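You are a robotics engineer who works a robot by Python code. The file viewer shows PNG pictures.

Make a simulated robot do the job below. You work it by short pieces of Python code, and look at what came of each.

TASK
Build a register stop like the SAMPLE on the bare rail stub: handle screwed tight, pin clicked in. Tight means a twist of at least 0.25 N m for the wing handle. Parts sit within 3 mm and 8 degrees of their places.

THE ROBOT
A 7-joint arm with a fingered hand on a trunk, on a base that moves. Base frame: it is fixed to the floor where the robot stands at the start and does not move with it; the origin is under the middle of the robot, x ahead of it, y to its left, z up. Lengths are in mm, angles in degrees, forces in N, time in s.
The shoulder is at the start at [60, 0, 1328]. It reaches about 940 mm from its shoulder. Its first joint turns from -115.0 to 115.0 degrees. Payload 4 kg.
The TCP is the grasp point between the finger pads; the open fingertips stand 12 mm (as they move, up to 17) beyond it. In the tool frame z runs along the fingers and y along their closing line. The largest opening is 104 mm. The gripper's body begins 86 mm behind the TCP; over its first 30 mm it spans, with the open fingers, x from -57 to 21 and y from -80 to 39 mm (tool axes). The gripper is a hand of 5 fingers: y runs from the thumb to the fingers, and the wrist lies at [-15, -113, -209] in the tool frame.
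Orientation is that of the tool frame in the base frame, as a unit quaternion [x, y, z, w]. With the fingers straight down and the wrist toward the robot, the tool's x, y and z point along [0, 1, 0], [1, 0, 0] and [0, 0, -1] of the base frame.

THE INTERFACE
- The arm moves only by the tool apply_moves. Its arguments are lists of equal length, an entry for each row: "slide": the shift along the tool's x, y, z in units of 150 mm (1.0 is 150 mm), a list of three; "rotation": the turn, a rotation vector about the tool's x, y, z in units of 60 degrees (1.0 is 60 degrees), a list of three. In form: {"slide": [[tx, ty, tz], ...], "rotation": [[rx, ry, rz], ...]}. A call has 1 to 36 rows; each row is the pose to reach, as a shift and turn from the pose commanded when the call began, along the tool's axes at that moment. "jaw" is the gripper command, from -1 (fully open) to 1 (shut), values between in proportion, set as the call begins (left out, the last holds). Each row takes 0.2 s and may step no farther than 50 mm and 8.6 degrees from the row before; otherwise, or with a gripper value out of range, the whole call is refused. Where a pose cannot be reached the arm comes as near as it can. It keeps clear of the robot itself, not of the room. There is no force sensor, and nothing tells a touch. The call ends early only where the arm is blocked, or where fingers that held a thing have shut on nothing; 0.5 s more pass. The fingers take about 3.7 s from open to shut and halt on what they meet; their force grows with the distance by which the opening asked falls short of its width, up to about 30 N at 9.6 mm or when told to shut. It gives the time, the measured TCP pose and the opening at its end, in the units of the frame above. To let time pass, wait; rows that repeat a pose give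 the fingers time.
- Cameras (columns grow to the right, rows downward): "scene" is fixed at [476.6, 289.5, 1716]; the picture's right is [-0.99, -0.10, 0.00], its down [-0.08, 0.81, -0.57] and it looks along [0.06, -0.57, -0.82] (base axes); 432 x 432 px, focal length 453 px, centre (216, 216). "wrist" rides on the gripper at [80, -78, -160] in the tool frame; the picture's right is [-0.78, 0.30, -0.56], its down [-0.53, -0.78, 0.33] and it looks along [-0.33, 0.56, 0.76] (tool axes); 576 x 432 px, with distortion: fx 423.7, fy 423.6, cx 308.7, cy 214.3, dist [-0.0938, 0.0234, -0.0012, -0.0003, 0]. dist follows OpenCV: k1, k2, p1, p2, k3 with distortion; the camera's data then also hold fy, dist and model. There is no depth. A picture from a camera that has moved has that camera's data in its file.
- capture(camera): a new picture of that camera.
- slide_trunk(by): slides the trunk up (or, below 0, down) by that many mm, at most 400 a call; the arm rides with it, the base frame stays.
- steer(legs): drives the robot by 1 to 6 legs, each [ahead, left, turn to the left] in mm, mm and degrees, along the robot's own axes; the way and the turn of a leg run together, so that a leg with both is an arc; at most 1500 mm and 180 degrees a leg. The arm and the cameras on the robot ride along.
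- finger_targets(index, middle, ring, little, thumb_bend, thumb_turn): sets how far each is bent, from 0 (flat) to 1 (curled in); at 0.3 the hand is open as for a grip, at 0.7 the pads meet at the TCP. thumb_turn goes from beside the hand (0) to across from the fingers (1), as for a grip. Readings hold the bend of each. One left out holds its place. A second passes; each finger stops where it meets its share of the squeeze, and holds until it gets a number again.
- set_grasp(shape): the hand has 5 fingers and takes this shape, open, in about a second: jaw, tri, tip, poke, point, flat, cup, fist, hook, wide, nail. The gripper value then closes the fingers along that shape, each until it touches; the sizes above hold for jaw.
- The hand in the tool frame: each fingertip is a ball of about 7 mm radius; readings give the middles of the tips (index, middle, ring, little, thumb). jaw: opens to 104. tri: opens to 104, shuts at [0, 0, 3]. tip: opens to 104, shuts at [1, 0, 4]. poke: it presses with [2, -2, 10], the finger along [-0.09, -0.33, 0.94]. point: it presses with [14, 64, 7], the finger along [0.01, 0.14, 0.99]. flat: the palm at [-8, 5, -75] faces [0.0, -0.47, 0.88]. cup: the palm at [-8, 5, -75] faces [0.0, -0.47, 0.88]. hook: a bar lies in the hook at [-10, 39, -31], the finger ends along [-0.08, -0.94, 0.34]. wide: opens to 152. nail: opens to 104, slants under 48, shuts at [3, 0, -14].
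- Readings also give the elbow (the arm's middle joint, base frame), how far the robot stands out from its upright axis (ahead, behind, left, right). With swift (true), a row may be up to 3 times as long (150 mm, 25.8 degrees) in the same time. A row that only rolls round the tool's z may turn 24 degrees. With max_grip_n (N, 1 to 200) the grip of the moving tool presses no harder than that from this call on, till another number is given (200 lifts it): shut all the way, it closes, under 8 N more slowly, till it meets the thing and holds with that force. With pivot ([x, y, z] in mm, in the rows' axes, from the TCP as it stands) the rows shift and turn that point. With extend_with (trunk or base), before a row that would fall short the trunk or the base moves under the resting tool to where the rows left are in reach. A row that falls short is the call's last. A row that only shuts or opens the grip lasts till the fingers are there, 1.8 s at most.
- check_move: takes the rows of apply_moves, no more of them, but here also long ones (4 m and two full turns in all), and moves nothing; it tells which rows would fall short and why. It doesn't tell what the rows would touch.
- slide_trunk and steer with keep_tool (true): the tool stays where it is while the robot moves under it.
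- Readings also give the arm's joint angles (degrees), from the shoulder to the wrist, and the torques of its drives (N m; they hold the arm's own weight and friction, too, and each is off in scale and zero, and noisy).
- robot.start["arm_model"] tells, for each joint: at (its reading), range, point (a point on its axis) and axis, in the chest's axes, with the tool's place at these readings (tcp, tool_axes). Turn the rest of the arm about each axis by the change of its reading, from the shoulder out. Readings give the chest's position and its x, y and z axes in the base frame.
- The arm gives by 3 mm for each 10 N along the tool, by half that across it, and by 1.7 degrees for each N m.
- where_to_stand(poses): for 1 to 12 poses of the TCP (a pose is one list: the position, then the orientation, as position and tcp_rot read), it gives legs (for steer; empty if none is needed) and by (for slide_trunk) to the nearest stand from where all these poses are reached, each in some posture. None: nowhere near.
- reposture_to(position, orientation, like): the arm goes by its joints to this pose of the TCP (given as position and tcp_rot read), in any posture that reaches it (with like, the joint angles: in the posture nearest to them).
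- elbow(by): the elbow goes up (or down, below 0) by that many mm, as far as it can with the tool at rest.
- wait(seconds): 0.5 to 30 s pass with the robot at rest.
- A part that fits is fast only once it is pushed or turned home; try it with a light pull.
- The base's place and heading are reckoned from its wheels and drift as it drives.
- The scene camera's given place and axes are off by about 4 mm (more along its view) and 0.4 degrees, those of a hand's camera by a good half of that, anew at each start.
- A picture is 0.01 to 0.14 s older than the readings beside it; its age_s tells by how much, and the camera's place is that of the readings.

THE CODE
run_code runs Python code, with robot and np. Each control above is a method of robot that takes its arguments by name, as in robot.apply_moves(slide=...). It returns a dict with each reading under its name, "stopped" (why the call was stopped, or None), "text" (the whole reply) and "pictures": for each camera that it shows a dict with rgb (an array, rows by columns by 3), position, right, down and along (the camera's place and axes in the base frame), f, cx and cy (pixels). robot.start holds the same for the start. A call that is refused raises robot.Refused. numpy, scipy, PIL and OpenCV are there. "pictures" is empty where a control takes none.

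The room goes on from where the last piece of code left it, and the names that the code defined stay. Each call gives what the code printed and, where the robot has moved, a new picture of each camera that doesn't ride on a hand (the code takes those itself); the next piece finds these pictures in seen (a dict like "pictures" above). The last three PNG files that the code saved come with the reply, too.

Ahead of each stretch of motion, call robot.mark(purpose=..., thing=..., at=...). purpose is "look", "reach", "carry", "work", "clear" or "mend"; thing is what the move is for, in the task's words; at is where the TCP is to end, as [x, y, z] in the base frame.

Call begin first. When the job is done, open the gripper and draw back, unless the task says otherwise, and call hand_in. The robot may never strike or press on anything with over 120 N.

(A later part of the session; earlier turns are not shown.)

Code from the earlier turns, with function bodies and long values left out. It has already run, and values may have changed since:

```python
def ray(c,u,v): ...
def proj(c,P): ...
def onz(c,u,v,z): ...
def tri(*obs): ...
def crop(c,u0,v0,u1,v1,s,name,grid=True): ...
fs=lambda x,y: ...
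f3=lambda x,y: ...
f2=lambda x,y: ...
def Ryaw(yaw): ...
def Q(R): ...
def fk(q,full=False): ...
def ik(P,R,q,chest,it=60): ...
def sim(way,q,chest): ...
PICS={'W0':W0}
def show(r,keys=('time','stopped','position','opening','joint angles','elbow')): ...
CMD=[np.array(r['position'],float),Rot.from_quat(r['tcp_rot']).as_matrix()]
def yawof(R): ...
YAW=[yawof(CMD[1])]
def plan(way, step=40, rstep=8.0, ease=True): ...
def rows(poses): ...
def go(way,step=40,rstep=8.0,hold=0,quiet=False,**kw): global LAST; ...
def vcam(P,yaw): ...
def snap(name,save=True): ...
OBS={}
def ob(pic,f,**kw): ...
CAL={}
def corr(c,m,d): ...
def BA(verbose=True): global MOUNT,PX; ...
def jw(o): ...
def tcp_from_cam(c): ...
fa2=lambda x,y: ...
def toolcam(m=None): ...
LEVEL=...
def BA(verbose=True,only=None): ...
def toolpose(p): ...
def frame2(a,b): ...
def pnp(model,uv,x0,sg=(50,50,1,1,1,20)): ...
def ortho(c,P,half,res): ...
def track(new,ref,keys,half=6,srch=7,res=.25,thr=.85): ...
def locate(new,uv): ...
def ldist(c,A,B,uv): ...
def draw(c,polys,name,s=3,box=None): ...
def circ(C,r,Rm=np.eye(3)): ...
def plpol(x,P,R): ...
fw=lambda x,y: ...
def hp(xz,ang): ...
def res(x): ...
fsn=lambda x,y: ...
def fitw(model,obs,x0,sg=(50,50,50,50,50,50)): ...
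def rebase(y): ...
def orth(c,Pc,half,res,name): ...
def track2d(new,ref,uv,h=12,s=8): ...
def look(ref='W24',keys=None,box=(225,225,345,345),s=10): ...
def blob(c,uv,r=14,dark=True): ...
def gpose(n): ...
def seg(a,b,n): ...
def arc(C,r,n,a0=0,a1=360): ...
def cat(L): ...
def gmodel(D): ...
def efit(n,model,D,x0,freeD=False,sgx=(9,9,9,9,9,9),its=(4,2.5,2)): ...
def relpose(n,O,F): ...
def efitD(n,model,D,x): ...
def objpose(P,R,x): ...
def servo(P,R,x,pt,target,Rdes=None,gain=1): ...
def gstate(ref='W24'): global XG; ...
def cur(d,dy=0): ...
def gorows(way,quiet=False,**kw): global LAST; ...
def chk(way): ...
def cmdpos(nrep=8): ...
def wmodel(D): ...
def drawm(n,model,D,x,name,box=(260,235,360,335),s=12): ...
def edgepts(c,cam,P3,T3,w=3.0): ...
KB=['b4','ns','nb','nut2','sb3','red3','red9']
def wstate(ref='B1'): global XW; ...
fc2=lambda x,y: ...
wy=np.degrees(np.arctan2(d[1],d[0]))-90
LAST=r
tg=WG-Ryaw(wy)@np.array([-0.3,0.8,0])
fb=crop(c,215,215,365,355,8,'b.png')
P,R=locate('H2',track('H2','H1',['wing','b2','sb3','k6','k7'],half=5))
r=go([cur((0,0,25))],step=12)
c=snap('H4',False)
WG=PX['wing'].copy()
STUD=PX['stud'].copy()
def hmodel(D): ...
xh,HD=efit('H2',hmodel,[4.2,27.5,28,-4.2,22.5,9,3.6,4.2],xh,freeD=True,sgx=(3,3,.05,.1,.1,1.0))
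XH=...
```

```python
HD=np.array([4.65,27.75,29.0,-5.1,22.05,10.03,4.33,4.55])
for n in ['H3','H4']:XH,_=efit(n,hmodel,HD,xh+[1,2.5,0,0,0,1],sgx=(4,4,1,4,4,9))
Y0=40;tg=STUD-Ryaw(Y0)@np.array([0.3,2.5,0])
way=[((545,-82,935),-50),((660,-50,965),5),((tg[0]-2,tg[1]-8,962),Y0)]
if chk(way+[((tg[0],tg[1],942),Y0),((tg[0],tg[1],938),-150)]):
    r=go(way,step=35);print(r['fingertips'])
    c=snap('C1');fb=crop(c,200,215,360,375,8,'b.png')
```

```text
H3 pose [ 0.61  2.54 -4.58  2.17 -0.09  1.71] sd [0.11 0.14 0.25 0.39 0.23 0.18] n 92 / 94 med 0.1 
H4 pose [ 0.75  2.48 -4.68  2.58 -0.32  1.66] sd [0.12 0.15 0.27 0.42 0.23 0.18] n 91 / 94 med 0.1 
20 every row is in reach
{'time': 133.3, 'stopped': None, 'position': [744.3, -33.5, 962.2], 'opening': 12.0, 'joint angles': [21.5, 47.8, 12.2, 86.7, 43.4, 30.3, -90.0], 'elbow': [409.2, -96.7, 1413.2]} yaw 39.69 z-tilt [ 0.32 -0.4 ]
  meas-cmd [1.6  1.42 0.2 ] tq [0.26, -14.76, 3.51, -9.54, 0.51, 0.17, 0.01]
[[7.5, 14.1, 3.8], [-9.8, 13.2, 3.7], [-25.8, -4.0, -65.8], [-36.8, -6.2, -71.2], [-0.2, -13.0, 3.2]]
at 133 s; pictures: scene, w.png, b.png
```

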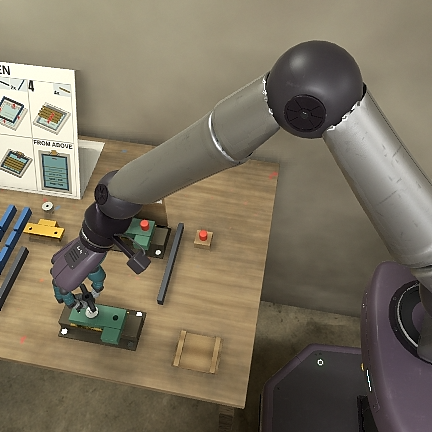

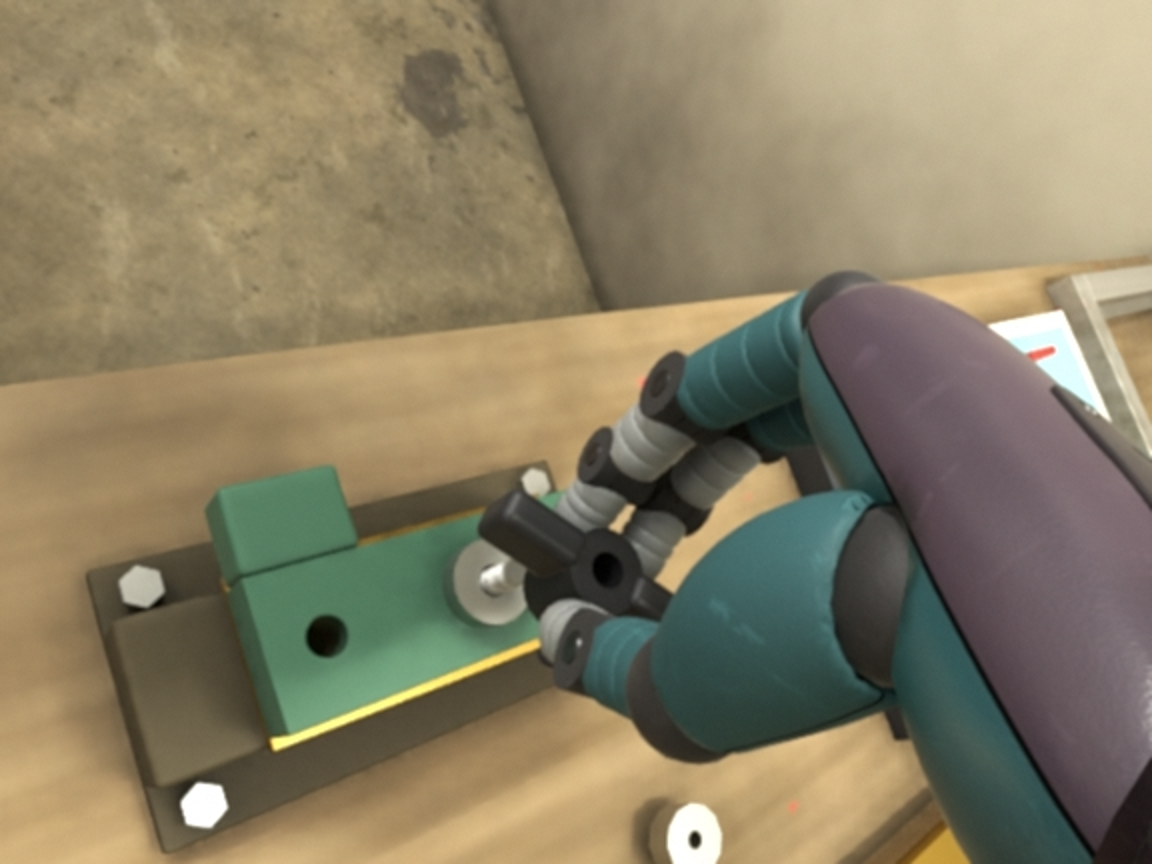

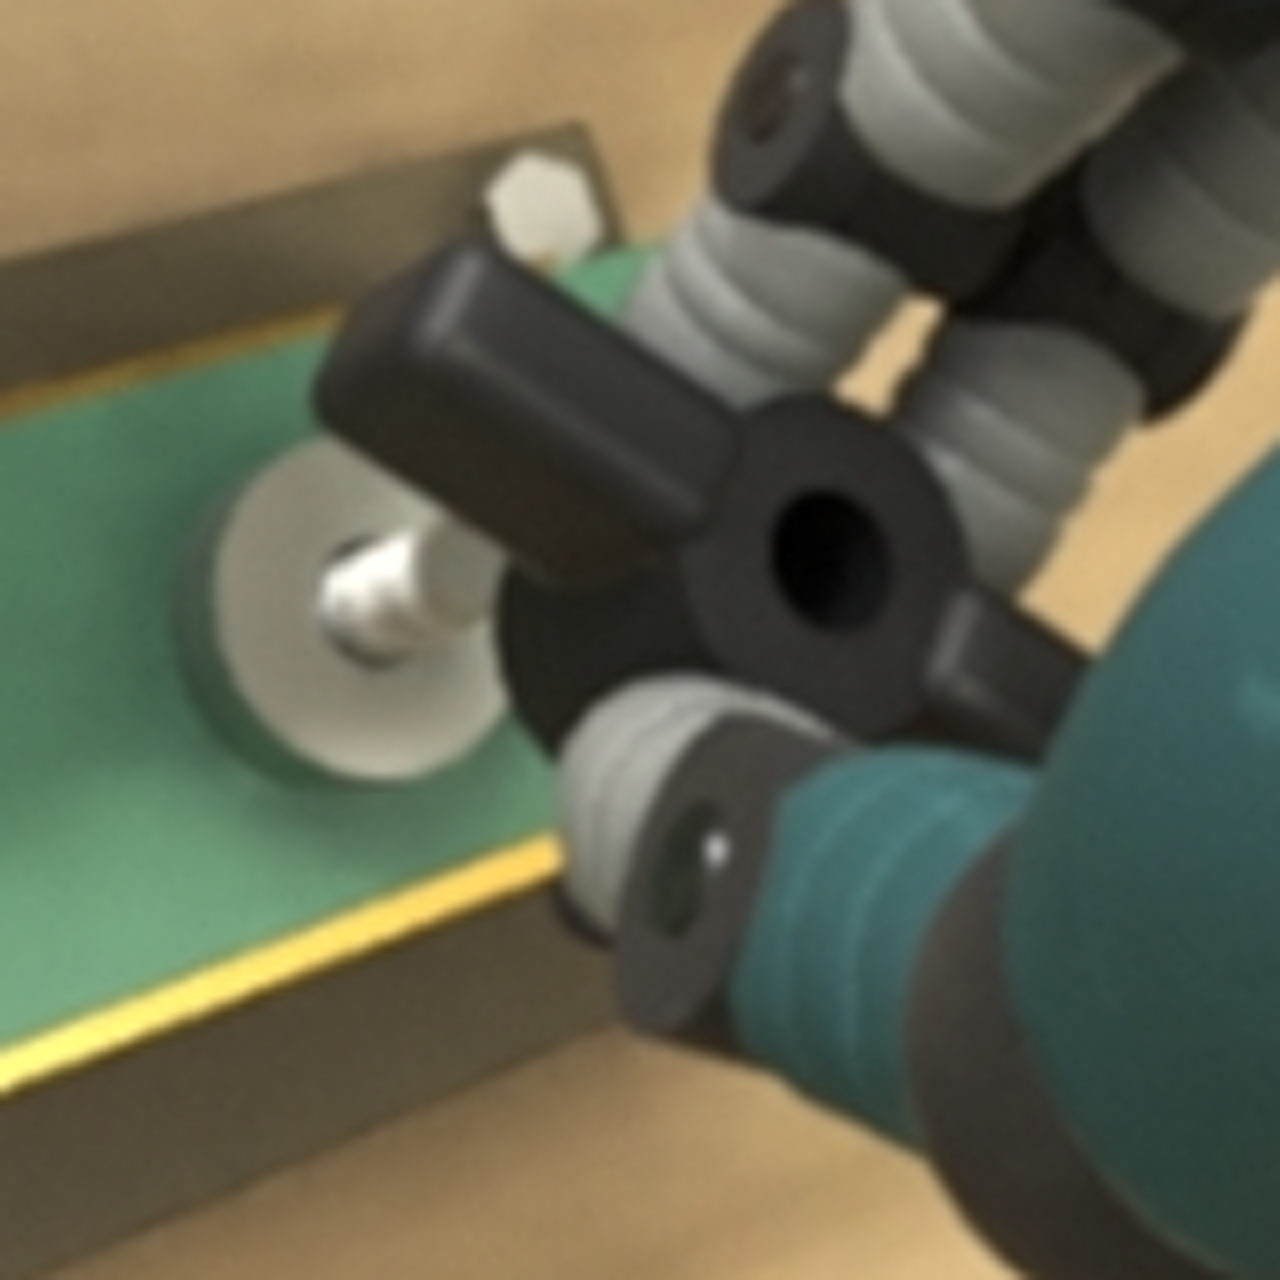

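```python
C1=PICS['C1']
for k,a,dk in [('b3',(142,586),False),('b2',(204,805),False),('nb',(327,636),True)]:OBS['C1',k]=blob(C1,f2(*a),r=15,dark=dk)
ob('C1',fb,b4=(543,212),stud=(461,572));ob('C1',f2,nut1=(695,839),red9=(794,807));LEVEL.append(['ns','nb'])
BA(only=['C1','stud','nb','ns','b2','b3','b4']);STUD=PX['stud'].copy()
KC=['b2','b3','nb','nut1','red9']
def hstate(ref='C1',keys=KC,sgx=(4,4,.7,3,3,9)):
    global XH
    n,P,R,f=look(ref,keys,box=(200,215,360,375),s=7);XH,_=efit(n,hmodel,HD,XH,sgx=sgx);O,Ro=objpose(P,R,XH)
    print('bore bottom - stud',O+Ro@[0,0,22]-STUD,'tilt',np.degrees(Ro[:2,2]),'yaw',round(yawof(Ro),1));return P,R
XH,_=efit('C1',hmodel,HD,XH,sgx=(4,4,.5,2,2,9));P,R=toolpose('C1');O,Ro=objpose(P,R,XH);print(P-CMD[0],O+Ro@[0,0,22]-STUD)
Rd=Ryaw(yawof(Ro))
r=go([servo(P,R,XH,(0,0,22),STUD+[0,0,8],Rd),servo(P,R,XH,(0,0,22),STUD+[0,0,2.5],Rd)],step=6)
P,R=hstate()
```

```text
mount [ 0.69  0.25 -1.5  -0.    0.15 -0.07] sd [0.54 0.45 0.77 0.06 0.06 0.07]
C1 [ 0.47 -0.42 -0.08 -0.03  0.01 -0.05]
b2 [666.27 -49.29 860.89] [0.42 0.41 0.96]
b3 [671.7   12.64 860.78] [0.42 0.41 0.94]
b4 [807.02   0.79 860.79] [0.49 0.46 0.95]
nb [700.35 -20.63 904.74] [0.43 0.43 0.99]
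ns [773.99 -27.17 904.75] [0.47 0.48 0.97]
stud [746.36 -25.14 924.69] [0.43 0.41 0.91]
big {('S0', 'r1'): [-0.9, -0.3], ('W2', 'red3'): [-1.0, -0.4]}
C1 pose [ 0.31  2.25 -4.2   2.3  -1.05  3.23] sd [0.13 0.16 0.28 0.38 0.25 0.2 ] n 92 / 94 med 0.1 
[ 0.21  0.53 -0.01] [-2.26 -8.54 19.52]
{'time': 134.8, 'stopped': None, 'position': [744.4, -28.0, 945.8], 'opening': 12.3, 'joint angles': [24.3, 51.0, 15.9, 86.6, 45.9, 28.5, -94.2], 'elbow': [415.6, -113.5, 1398.3]} yaw 39.67 z-tilt [1.08 2.03]
  meas-cmd [-0.29 -0.83  0.89] tq [0.24, -14.8, 4.22, -9.12, 0.44, 0.19, 0.0]
loc W53 [745.14 -27.31 943.49] yaw 39.61 tilt [1.13 2.14] -cmd [ 0.45 -0.13 -1.42] {'b3': 0.0, 'nb': 0.0, 'red9': 0.0}
W53 pose [ 0.02  2.36 -3.96  3.3   0.04  2.38] sd [0.13 0.15 0.27 0.39 0.22 0.19] n 92 / 94 med 0.1 
bore bottom - stud [-0.05 -0.75  0.86] tilt [-1.48  0.12] yaw 37.3
at 135 s; pictures: scene, a.png
```

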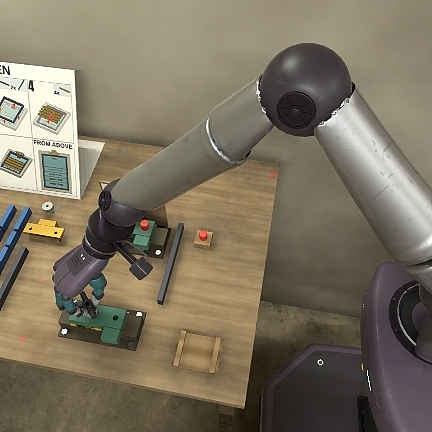

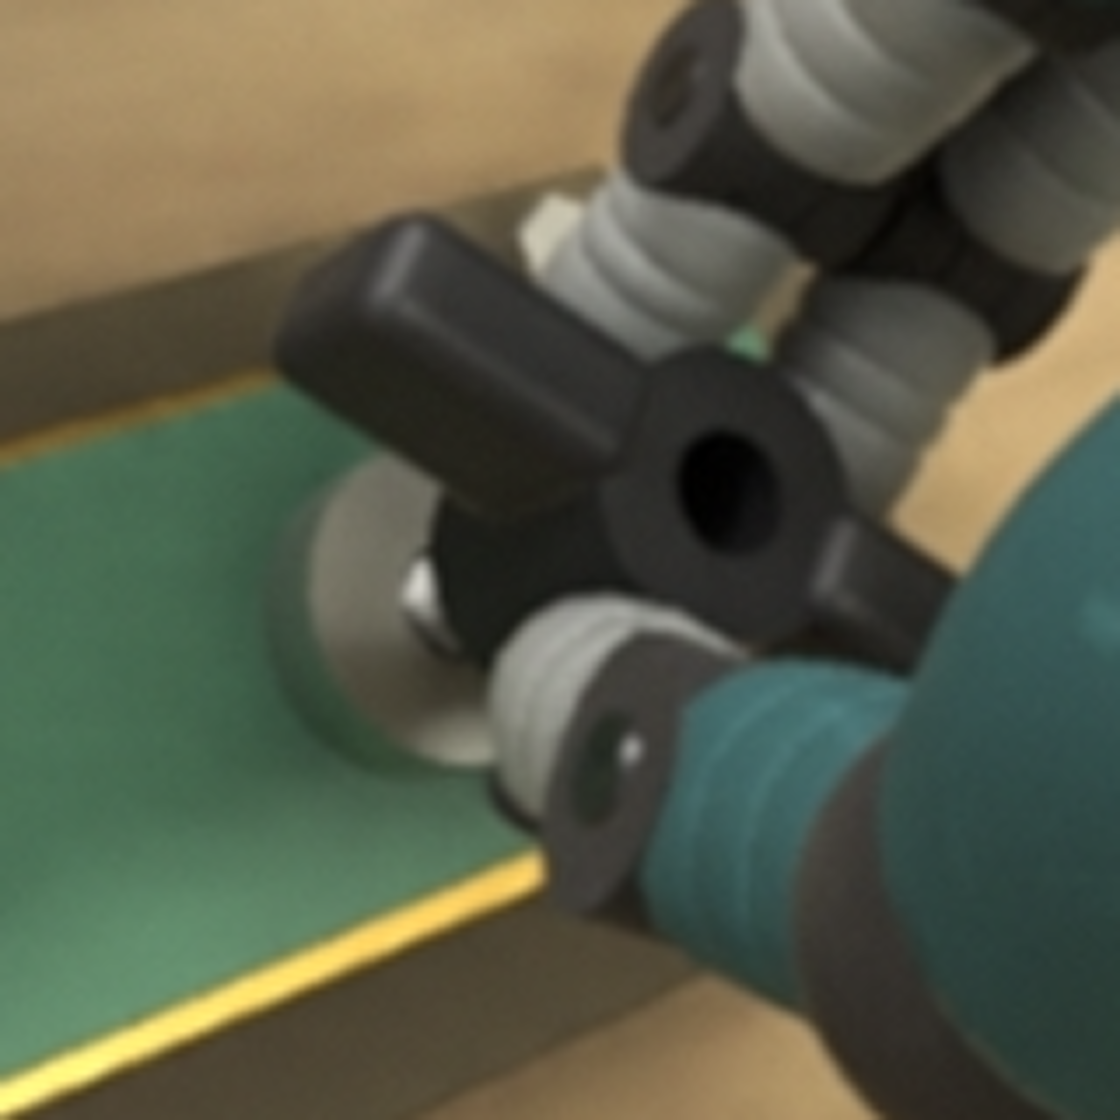

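```python
for k,a,z in [('tb1',(333,465),PX['nb'][2]-0.5),('tb2',(357,541),PX['nb'][2]-0.5),('fl3',(85,572),PX['b3'][2]-7),('pc',(274,749),PX['nb'][2]-20)]:
    OBS['C1',k]=f2(*a);PX[k]=onz(CAL['C1'],*f2(*a),z);KC.append(k)
r=gorows([cur((0.1,0.5,-.6)),cur((0.1,0.5,-3))])
P,R=hstate();print(r['fingertips'])
```

```text
{'time': 135.6, 'stopped': None, 'position': [746.0, -26.8, 941.9], 'opening': 12.3, 'joint angles': [24.3, 51.2, 16.1, 86.6, 45.9, 28.3, -94.3], 'elbow': [414.7, -112.4, 1399.3]} yaw 39.67 z-tilt [1.08 2.03]
  meas-cmd [ 1.21 -0.13 -0.01] tq [0.4, -14.81, 4.44, -9.18, 0.43, 0.24, 0.01]
loc W54 [745.1  -26.51 941.92] yaw 39.62 tilt [1.1  2.17] -cmd [0.3  0.17 0.  ] {'b3': 0.2, 'nb': 0.3, 'red9': 0.2, 'tb1': 0.2, 'tb2': 0.3, 'fl3': 0.1, 'pc': 0.1}
W54 pose [ 0.02  2.35 -3.94  3.08 -0.08  2.45] sd [0.13 0.15 0.27 0.4  0.22 0.19] n 92 / 94 med 0.11 
bore bottom - stud [-0.02  0.07 -0.75] tilt [-1.26  0.2 ] yaw 37.2
[[7.9, 12.7, 4.4], [-9.8, 13.2, 3.7], [-25.8, -4.0, -65.8], [-36.8, -6.2, -71.2], [-0.2, -13.0, 3.2]]
at 136 s; pictures: scene, a.png
```

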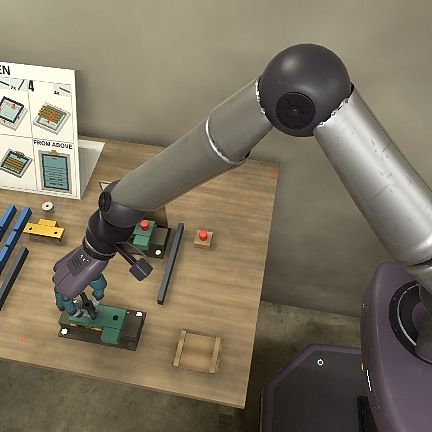

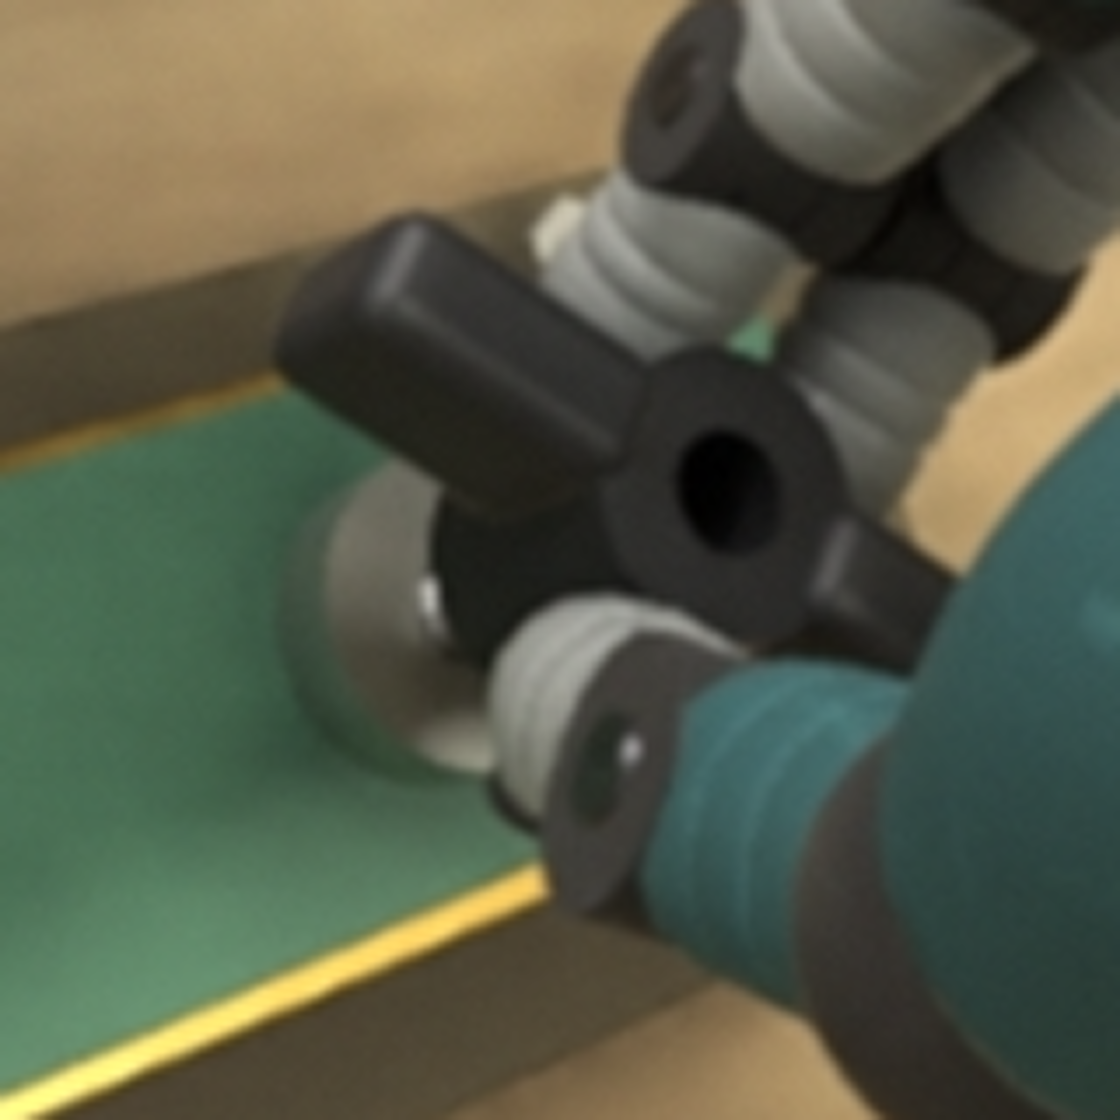

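```python
import inspect
print(CMD, YAW)
print(LAST['text'])
c=robot.capture(camera='scene')['pictures']['scene']
from PIL import Image
Image.fromarray(c['rgb']).resize((864,864),Image.BICUBIC).save('s.png')
snap('T0')
```

```text
[array([744.79, -26.67, 941.91]), array([[-0.64,  0.77,  0.02],
       [ 0.77,  0.64,  0.04],
       [ 0.02,  0.04, -1.  ]])] [np.float64(39.94082385672158)]
time: 135.6
position: [746.0, -26.8, 941.9]
tcp_rot: [0.425, 0.905, 0.02, 0.001]
opening: 12.3
shape: tri
bend: [0.65, 0.66, 1.0, 1.0, 0.65, 1.0]
fingertips: [[7.9, 12.7, 4.4], [-9.8, 13.2, 3.7], [-25.8, -4.0, -65.8], [-36.8, -6.2, -71.2], [-0.2, -13.0, 3.2]]
joint angles: [24.3, 51.2, 16.1, 86.6, 45.9, 28.3, -94.3]
joint torques: [0.4, -14.81, 4.44, -9.18, 0.43, 0.24, 0.01]
elbow: [414.7, -112.4, 1399.3]
joints allow a turn about the tool's z of: [50.0, -130.0]
trunk travel left (down, up): [-758.0, 232.0]
robot x, y, heading: [106.6, -2.0, -0.2]
stands out: [694.0, 276.0, 276.0, 276.0]
chest position: [109.8, 0.3, 1177.7]
chest axes: [[1.0, -0.0023, -0.0019], [0.0023, 1.0, -0.0001], [0.0019, 0.0001, 1.0]]
at 136 s; pictures: s.png, w.png
```

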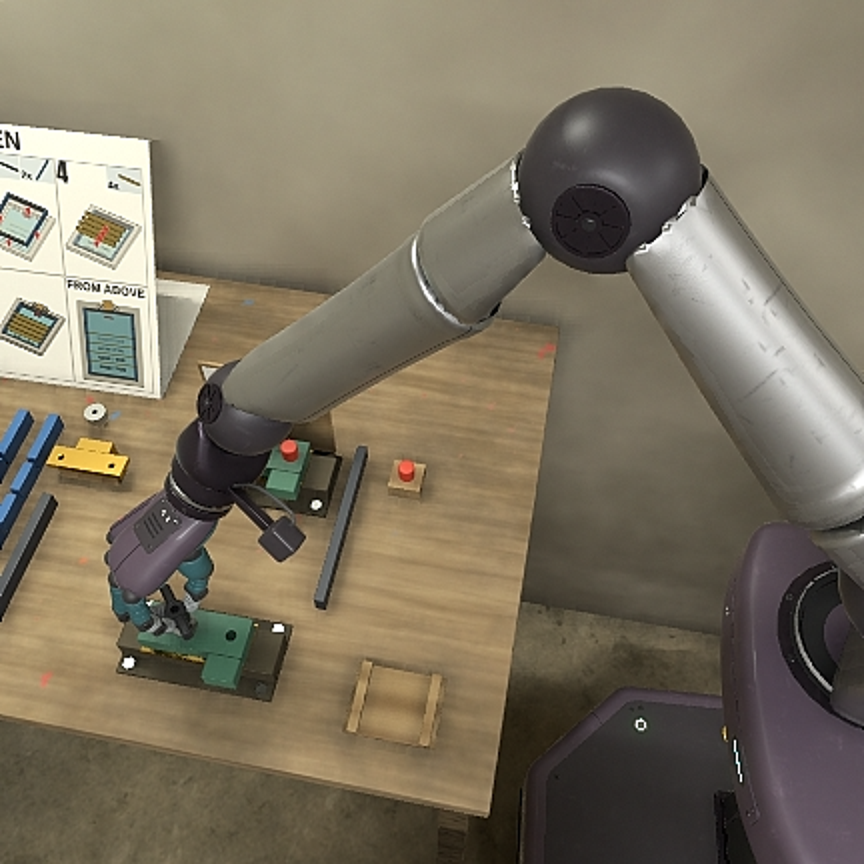

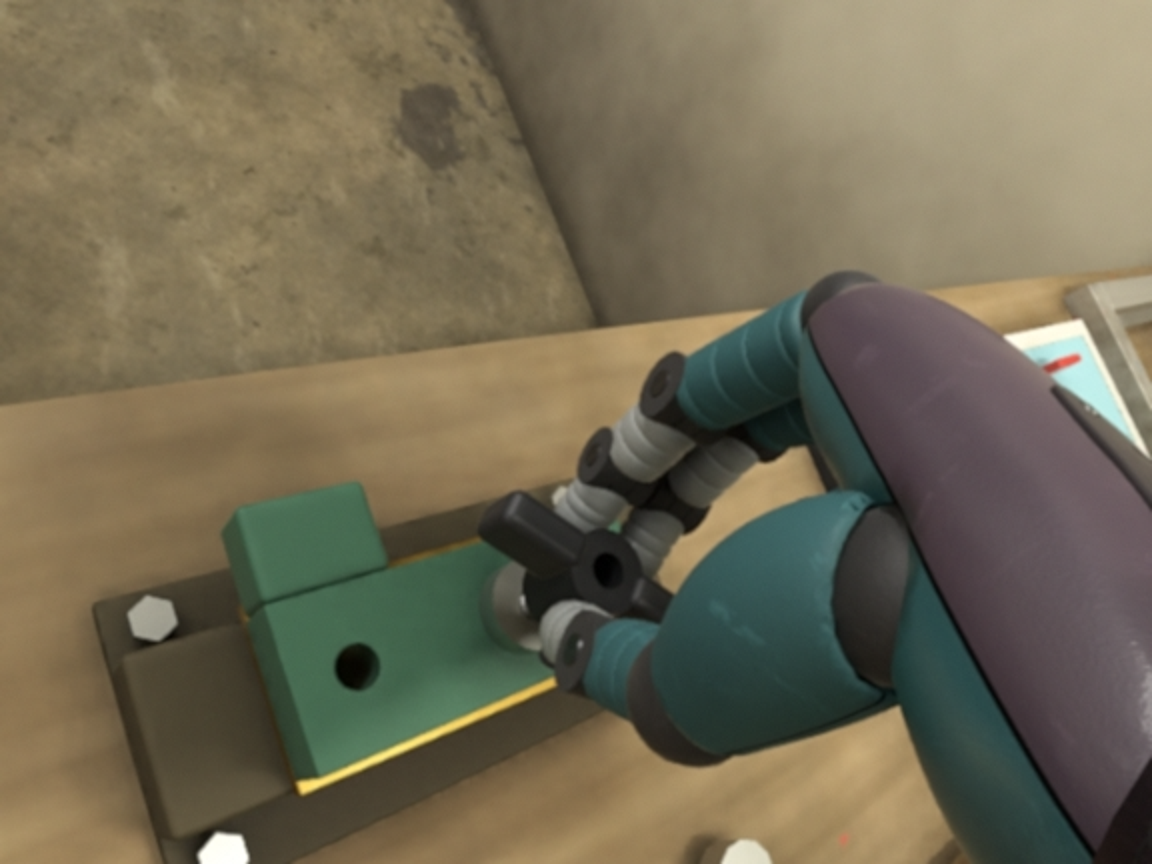

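```python
P,R=hstate()
print(P,CMD[0])
robot.mark(purpose='work',thing='wing handle',at=[745.0,-26.5,931.0])
go([cur([0,0,-2.5])])
P,R=hstate();print(P,XH)
```

```text
loc W55 [745.09 -26.5  941.92] yaw 39.62 tilt [1.1  2.17] -cmd [0.3  0.17 0.01] {'b3': 0.2, 'nb': 0.3, 'red9': 0.2, 'tb1': 0.3, 'tb2': 0.3, 'fl3': 0.2, 'pc': 0.1}
W55 pose [ 0.07  2.28 -4.08  3.1  -0.02  2.45] sd [0.13 0.15 0.27 0.39 0.22 0.19] n 92 / 94 med 0.1 
bore bottom - stud [-0.14  0.07 -0.6 ] tilt [-1.31  0.23] yaw 37.2
[745.09 -26.5  941.92] [744.79 -26.67 941.91]
{'time': 136.3, 'stopped': None, 'position': [745.4, -27.4, 940.5], 'opening': 12.3, 'joint angles': [24.4, 51.6, 16.2, 86.6, 45.9, 28.0, -94.6], 'elbow': [415.0, -115.6, 1397.3]} yaw 39.67 z-tilt [1.08 2.03]
  meas-cmd [ 0.61 -0.73  1.09] tq [0.05, -14.94, 4.17, -8.5, 0.44, 0.2, 0.05]
loc W56 [745.28 -26.71 939.33] yaw 39.64 tilt [1.09 2.14] -cmd [ 0.49 -0.03 -0.08] {'b3': 0.2, 'nb': 0.2, 'red9': 0.1, 'tb1': 0.2, 'tb2': 0.1, 'fl3': 0.1, 'pc': 0.2}
W56 pose [-0.03  2.38 -3.87  3.17  0.05  2.39] sd [0.13 0.16 0.28 0.39 0.23 0.19] n 92 / 94 med 0.11 
bore bottom - stud [ 0.16 -0.14 -3.4 ] tilt [-1.42  0.2 ] yaw 37.3
[745.28 -26.71 939.33] [-0.03  2.38 -3.87  3.17  0.05  2.39]
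at 136 s; pictures: scene, a.png
```

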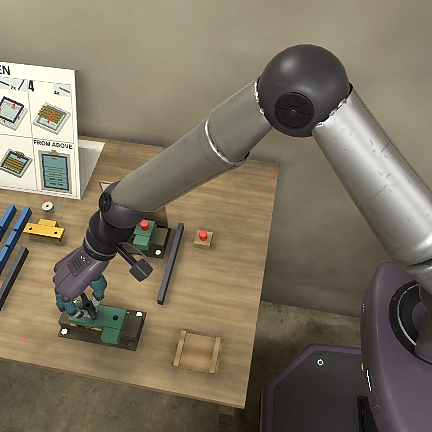

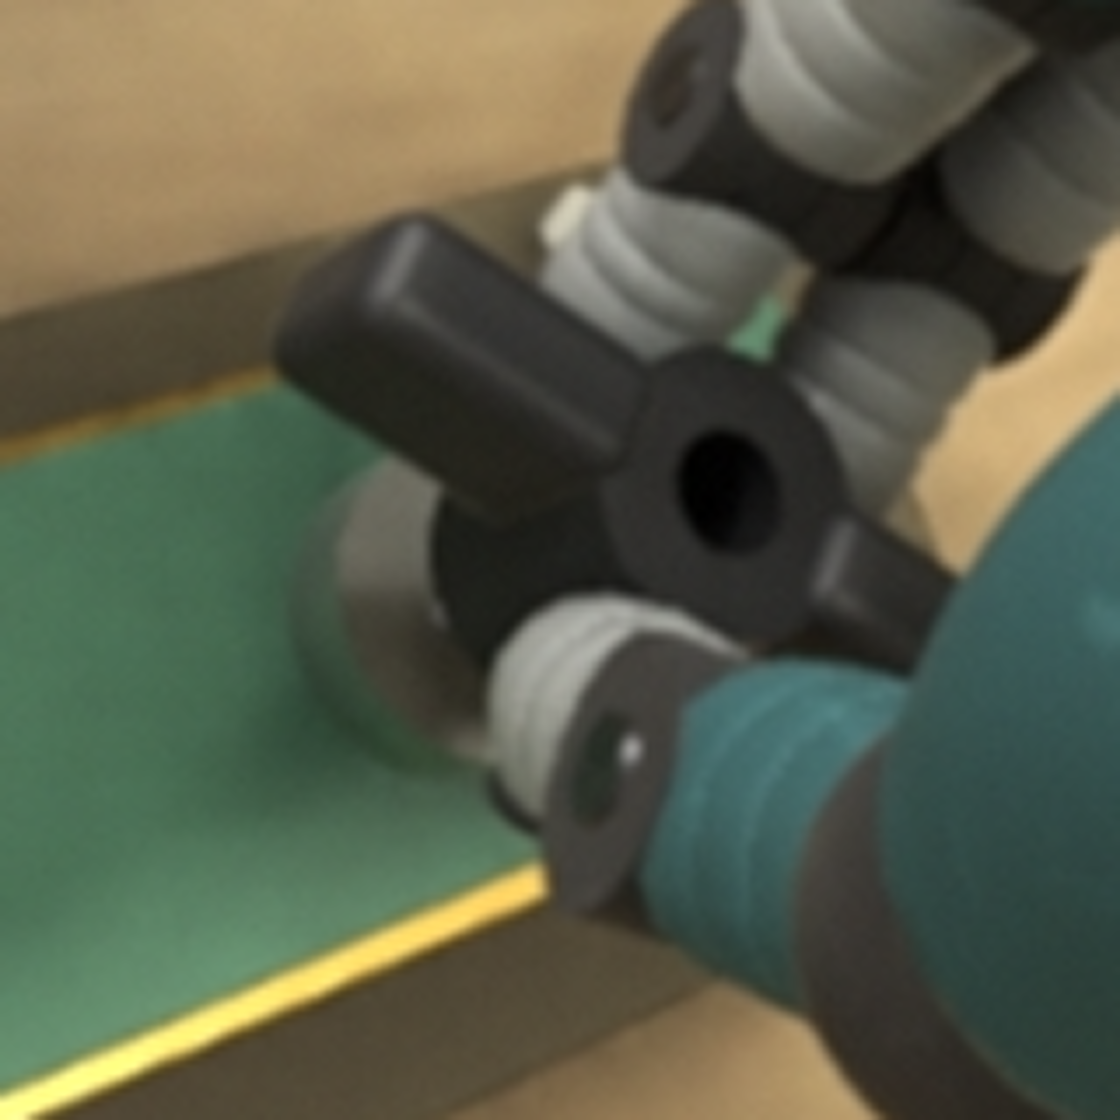

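```python
go([cur([0,0,-2.5])])
P,R=hstate();print(P,XH)
```

```text
{'time': 136.8, 'stopped': None, 'position': [746.2, -26.2, 937.7], 'opening': 12.3, 'joint angles': [24.5, 51.8, 16.3, 86.5, 46.0, 27.9, -94.8], 'elbow': [415.7, -116.1, 1392.1]} yaw 39.67 z-tilt [1.02 2.18]
  meas-cmd [1.41 0.47 0.79] tq [0.21, -14.93, 4.38, -9.04, 0.47, 0.2, 0.0]
loc W57 [745.2  -26.65 937.49] yaw 39.63 tilt [1.06 2.16] -cmd [0.4  0.03 0.57] {'b3': 0.1, 'nb': 0.1, 'red9': 0.1, 'tb1': 0.2, 'tb2': 0.1, 'fl3': 0.1, 'pc': 0.1}
W57 pose [ 0.06  2.28 -4.05  3.01 -0.02  2.44] sd [0.13 0.16 0.28 0.4  0.24 0.2 ] n 92 / 94 med 0.1 
bore bottom - stud [-0.01 -0.06 -5.07] tilt [-1.28  0.27] yaw 37.2
[745.2  -26.65 937.49] [ 0.06  2.28 -4.05  3.01 -0.02  2.44]
at 137 s; pictures: scene, a.png
```

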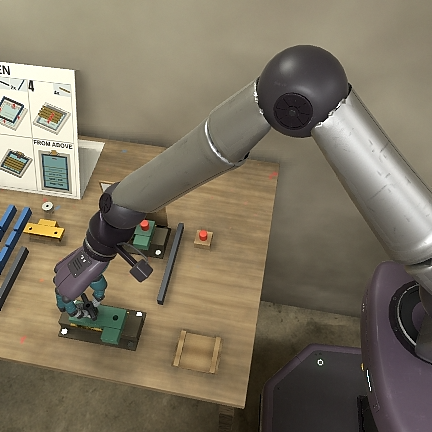

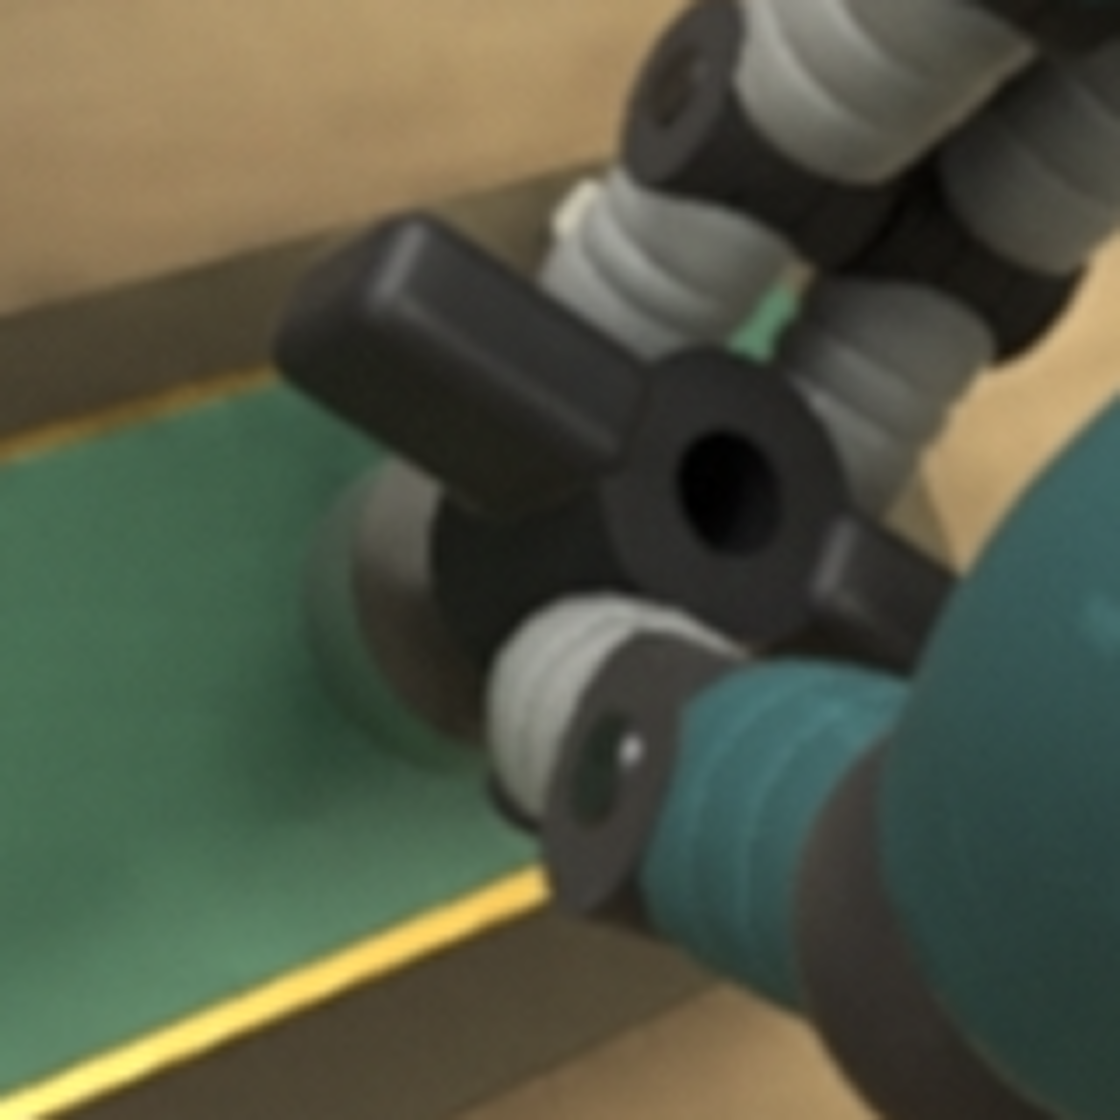

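```python
go([cur([0,0,-1.5])])
P,R=hstate();print(P,XH)
```

```text
{'time': 137.2, 'stopped': None, 'position': [746.3, -25.9, 936.0], 'opening': 12.3, 'joint angles': [24.6, 52.0, 16.4, 86.5, 46.0, 27.7, -94.9], 'elbow': [418.5, -112.4, 1391.6]} yaw 39.67 z-tilt [1.02 2.18]
  meas-cmd [1.51 0.77 0.59] tq [0.31, -14.9, 4.1, -8.66, 0.45, 0.15, -0.02]
loc W58 [745.14 -26.66 935.66] yaw 39.64 tilt [1.06 2.15] -cmd [0.34 0.01 0.25] {'b3': 0.1, 'nb': 0.1, 'red9': 0.1, 'tb1': 0.2, 'tb2': 0.1, 'fl3': 0.2, 'pc': 0.2}
W58 pose [ 0.3   2.23 -4.14  3.34 -1.4   2.57] sd [0.15 0.16 0.29 0.39 0.28 0.23] n 89 / 94 med 0.1 
bore bottom - stud [-0.04 -0.43 -6.8 ] tilt [-0.69 -1.03] yaw 37.1
[745.14 -26.66 935.66] [ 0.3   2.23 -4.14  3.34 -1.4   2.57]
at 137 s; pictures: scene, a.png
```

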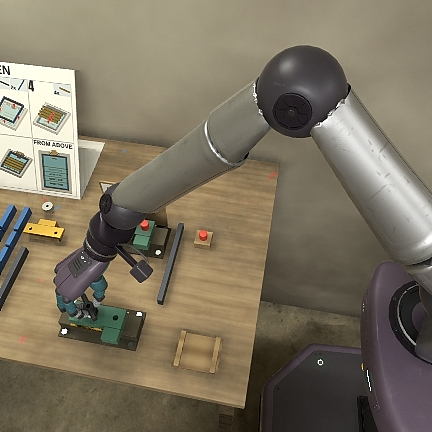

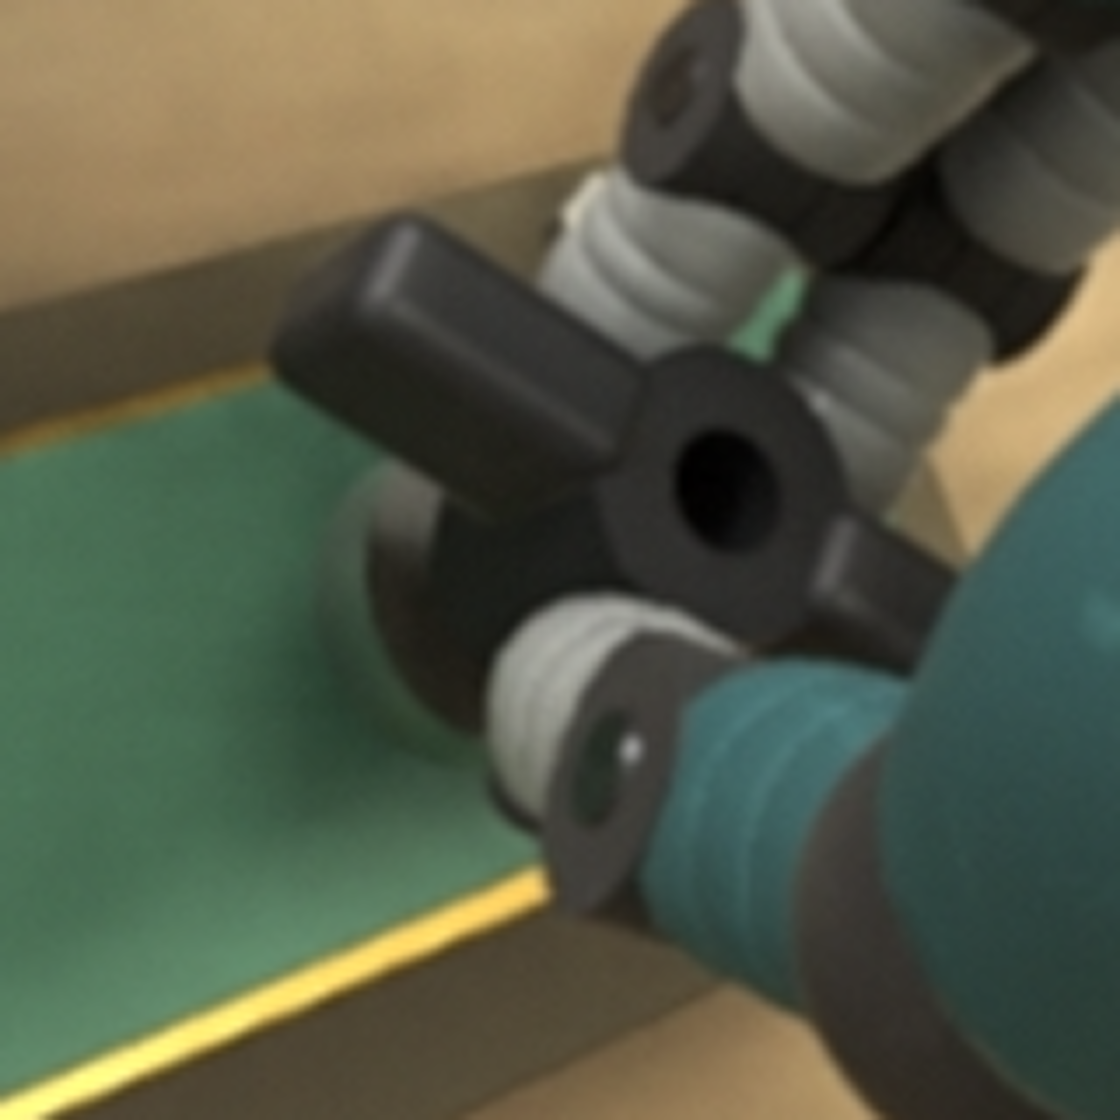

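```python
go([cur([0,0,-1.5])])
P,R=hstate();print(P,XH)
```

```text
{'time': 137.7, 'stopped': None, 'position': [746.5, -25.8, 935.9], 'opening': 12.3, 'joint angles': [24.5, 52.1, 16.4, 86.4, 46.0, 27.7, -94.9], 'elbow': [418.5, -112.4, 1391.6]} yaw 39.67 z-tilt [1.08 2.03]
  meas-cmd [1.71 0.87 1.99] tq [-0.66, -14.63, 3.53, -9.11, 0.35, 0.15, 0.04]
loc W59 [745.32 -26.66 935.56] yaw 39.62 tilt [1.08 2.13] -cmd [0.52 0.01 1.64] {'b3': 0.2, 'nb': 0.1, 'red9': 0.1, 'tb1': 0.1, 'tb2': 0.0, 'fl3': 0.2, 'pc': 0.2}
W59 pose [ 0.3   2.22 -4.09  3.63 -1.32  2.46] sd [0.14 0.17 0.3  0.41 0.27 0.22] n 86 / 94 med 0.11 
bore bottom - stud [ 0.04 -0.48 -6.95] tilt [-0.94 -1.16] yaw 37.2
[745.32 -26.66 935.56] [ 0.3   2.22 -4.09  3.63 -1.32  2.46]
at 138 s; pictures: scene, a.png
```

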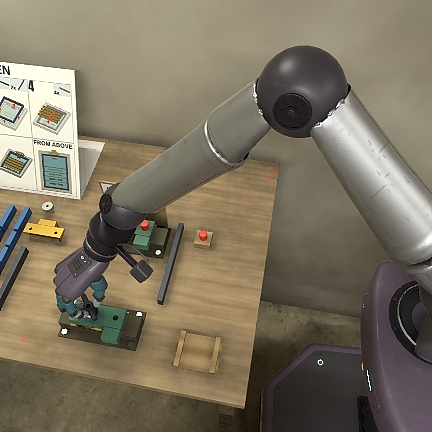

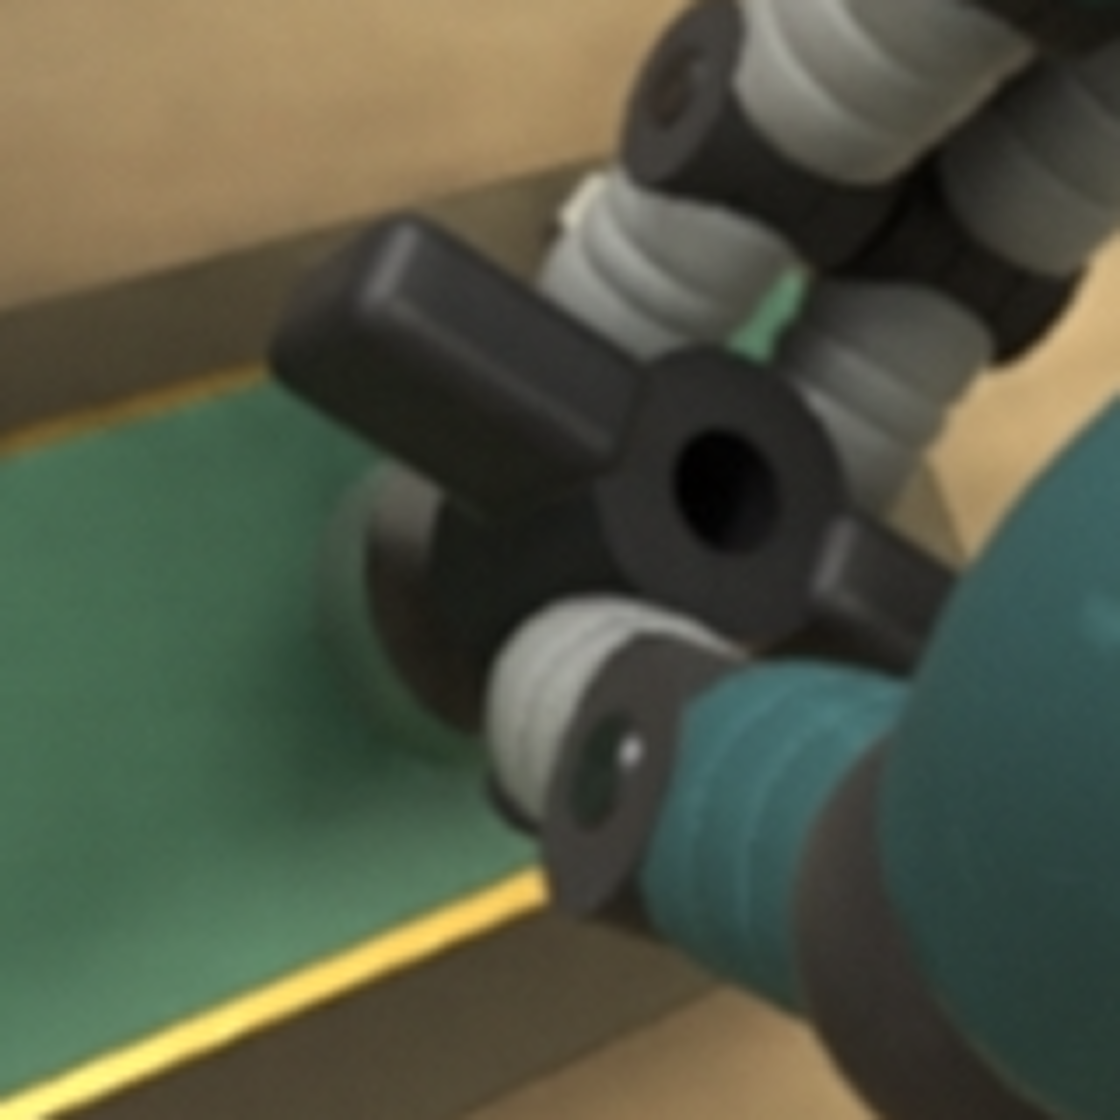

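```python
AX=STUD[:2]-np.array([0.4,0.05])
def turnway(dy,dz,ax=None,dax=(0,0),n=None):
    ax=AX if ax is None else ax
    P0,y0,t0=cur([0,0,0]);n=n or max(1,int(abs(dy)//15));w=[]
    for k in range(1,n+1):
        s=k/n;a=np.radians(dy*s);M=np.array([[np.cos(a),-np.sin(a)],[np.sin(a),np.cos(a)]])
        w.append((np.r_[ax+np.array(dax)*s+M@(P0[:2]-ax),P0[2]+dz*s],y0+dy*s,t0))
    return w
w=turnway(-78,-0.4)
if chk(w):
    r=go(w);print(r['text'][:200])
    print(KB)
    P,R=hstate('B1',KB);print(P,XH)
    snap('T1')
```

```text
6 every row is in reach
{'time': 140.3, 'stopped': None, 'position': [744.8, -24.5, 935.6], 'opening': 11.1, 'joint angles': [13.2, 49.5, 24.2, 95.7, 87.4, -38.7, -64.8], 'elbow': [424.4, -63.0, 1404.9]} yaw -38.18 z-tilt [ 2.96 -0.6 ]
  meas-cmd [ 0.54 -0.14  2.09] tq [0.09, -13.01, 2.72, -6.81, -0.08, -0.22, 0.04]
time: 140.3
position: [744.8, -24.5, 935.6]
tcp_rot: [0.899, 0.437, 0.021, 0.016]
opening: 11.1
shape: tri
bend: [0.66, 0.66, 1.0, 1.0, 0.66, 1.0]
fingertips: [[8.1, 11.5, 4.0], [-8.6, 13.2, 4.2], [-2
['b4', 'ns', 'nb', 'nut2', 'sb3', 'red3', 'red9']
loc W60 [745.35 -23.95 935.24] yaw -38.0 tilt [ 3.03 -0.52] -cmd [1.09 0.41 1.72] {'b4': 0.3, 'nb': 0.1, 'nut2': 0.1, 'sb3': 0.2, 'red3': 0.3, 'red9': 0.3}
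W60 pose [-0.57  2.48 -3.74  3.3  -2.56  3.85] sd [0.24 0.26 0.5  0.64 0.76 0.59] n 51 / 94 med 0.11 
bore bottom - stud [-0.04 -0.89 -7.62] tilt [-1.14 -0.36] yaw -41.8
[745.35 -23.95 935.24] [-0.57  2.48 -3.74  3.3  -2.56  3.85]
at 140 s; pictures: scene, a.png, w.png
```

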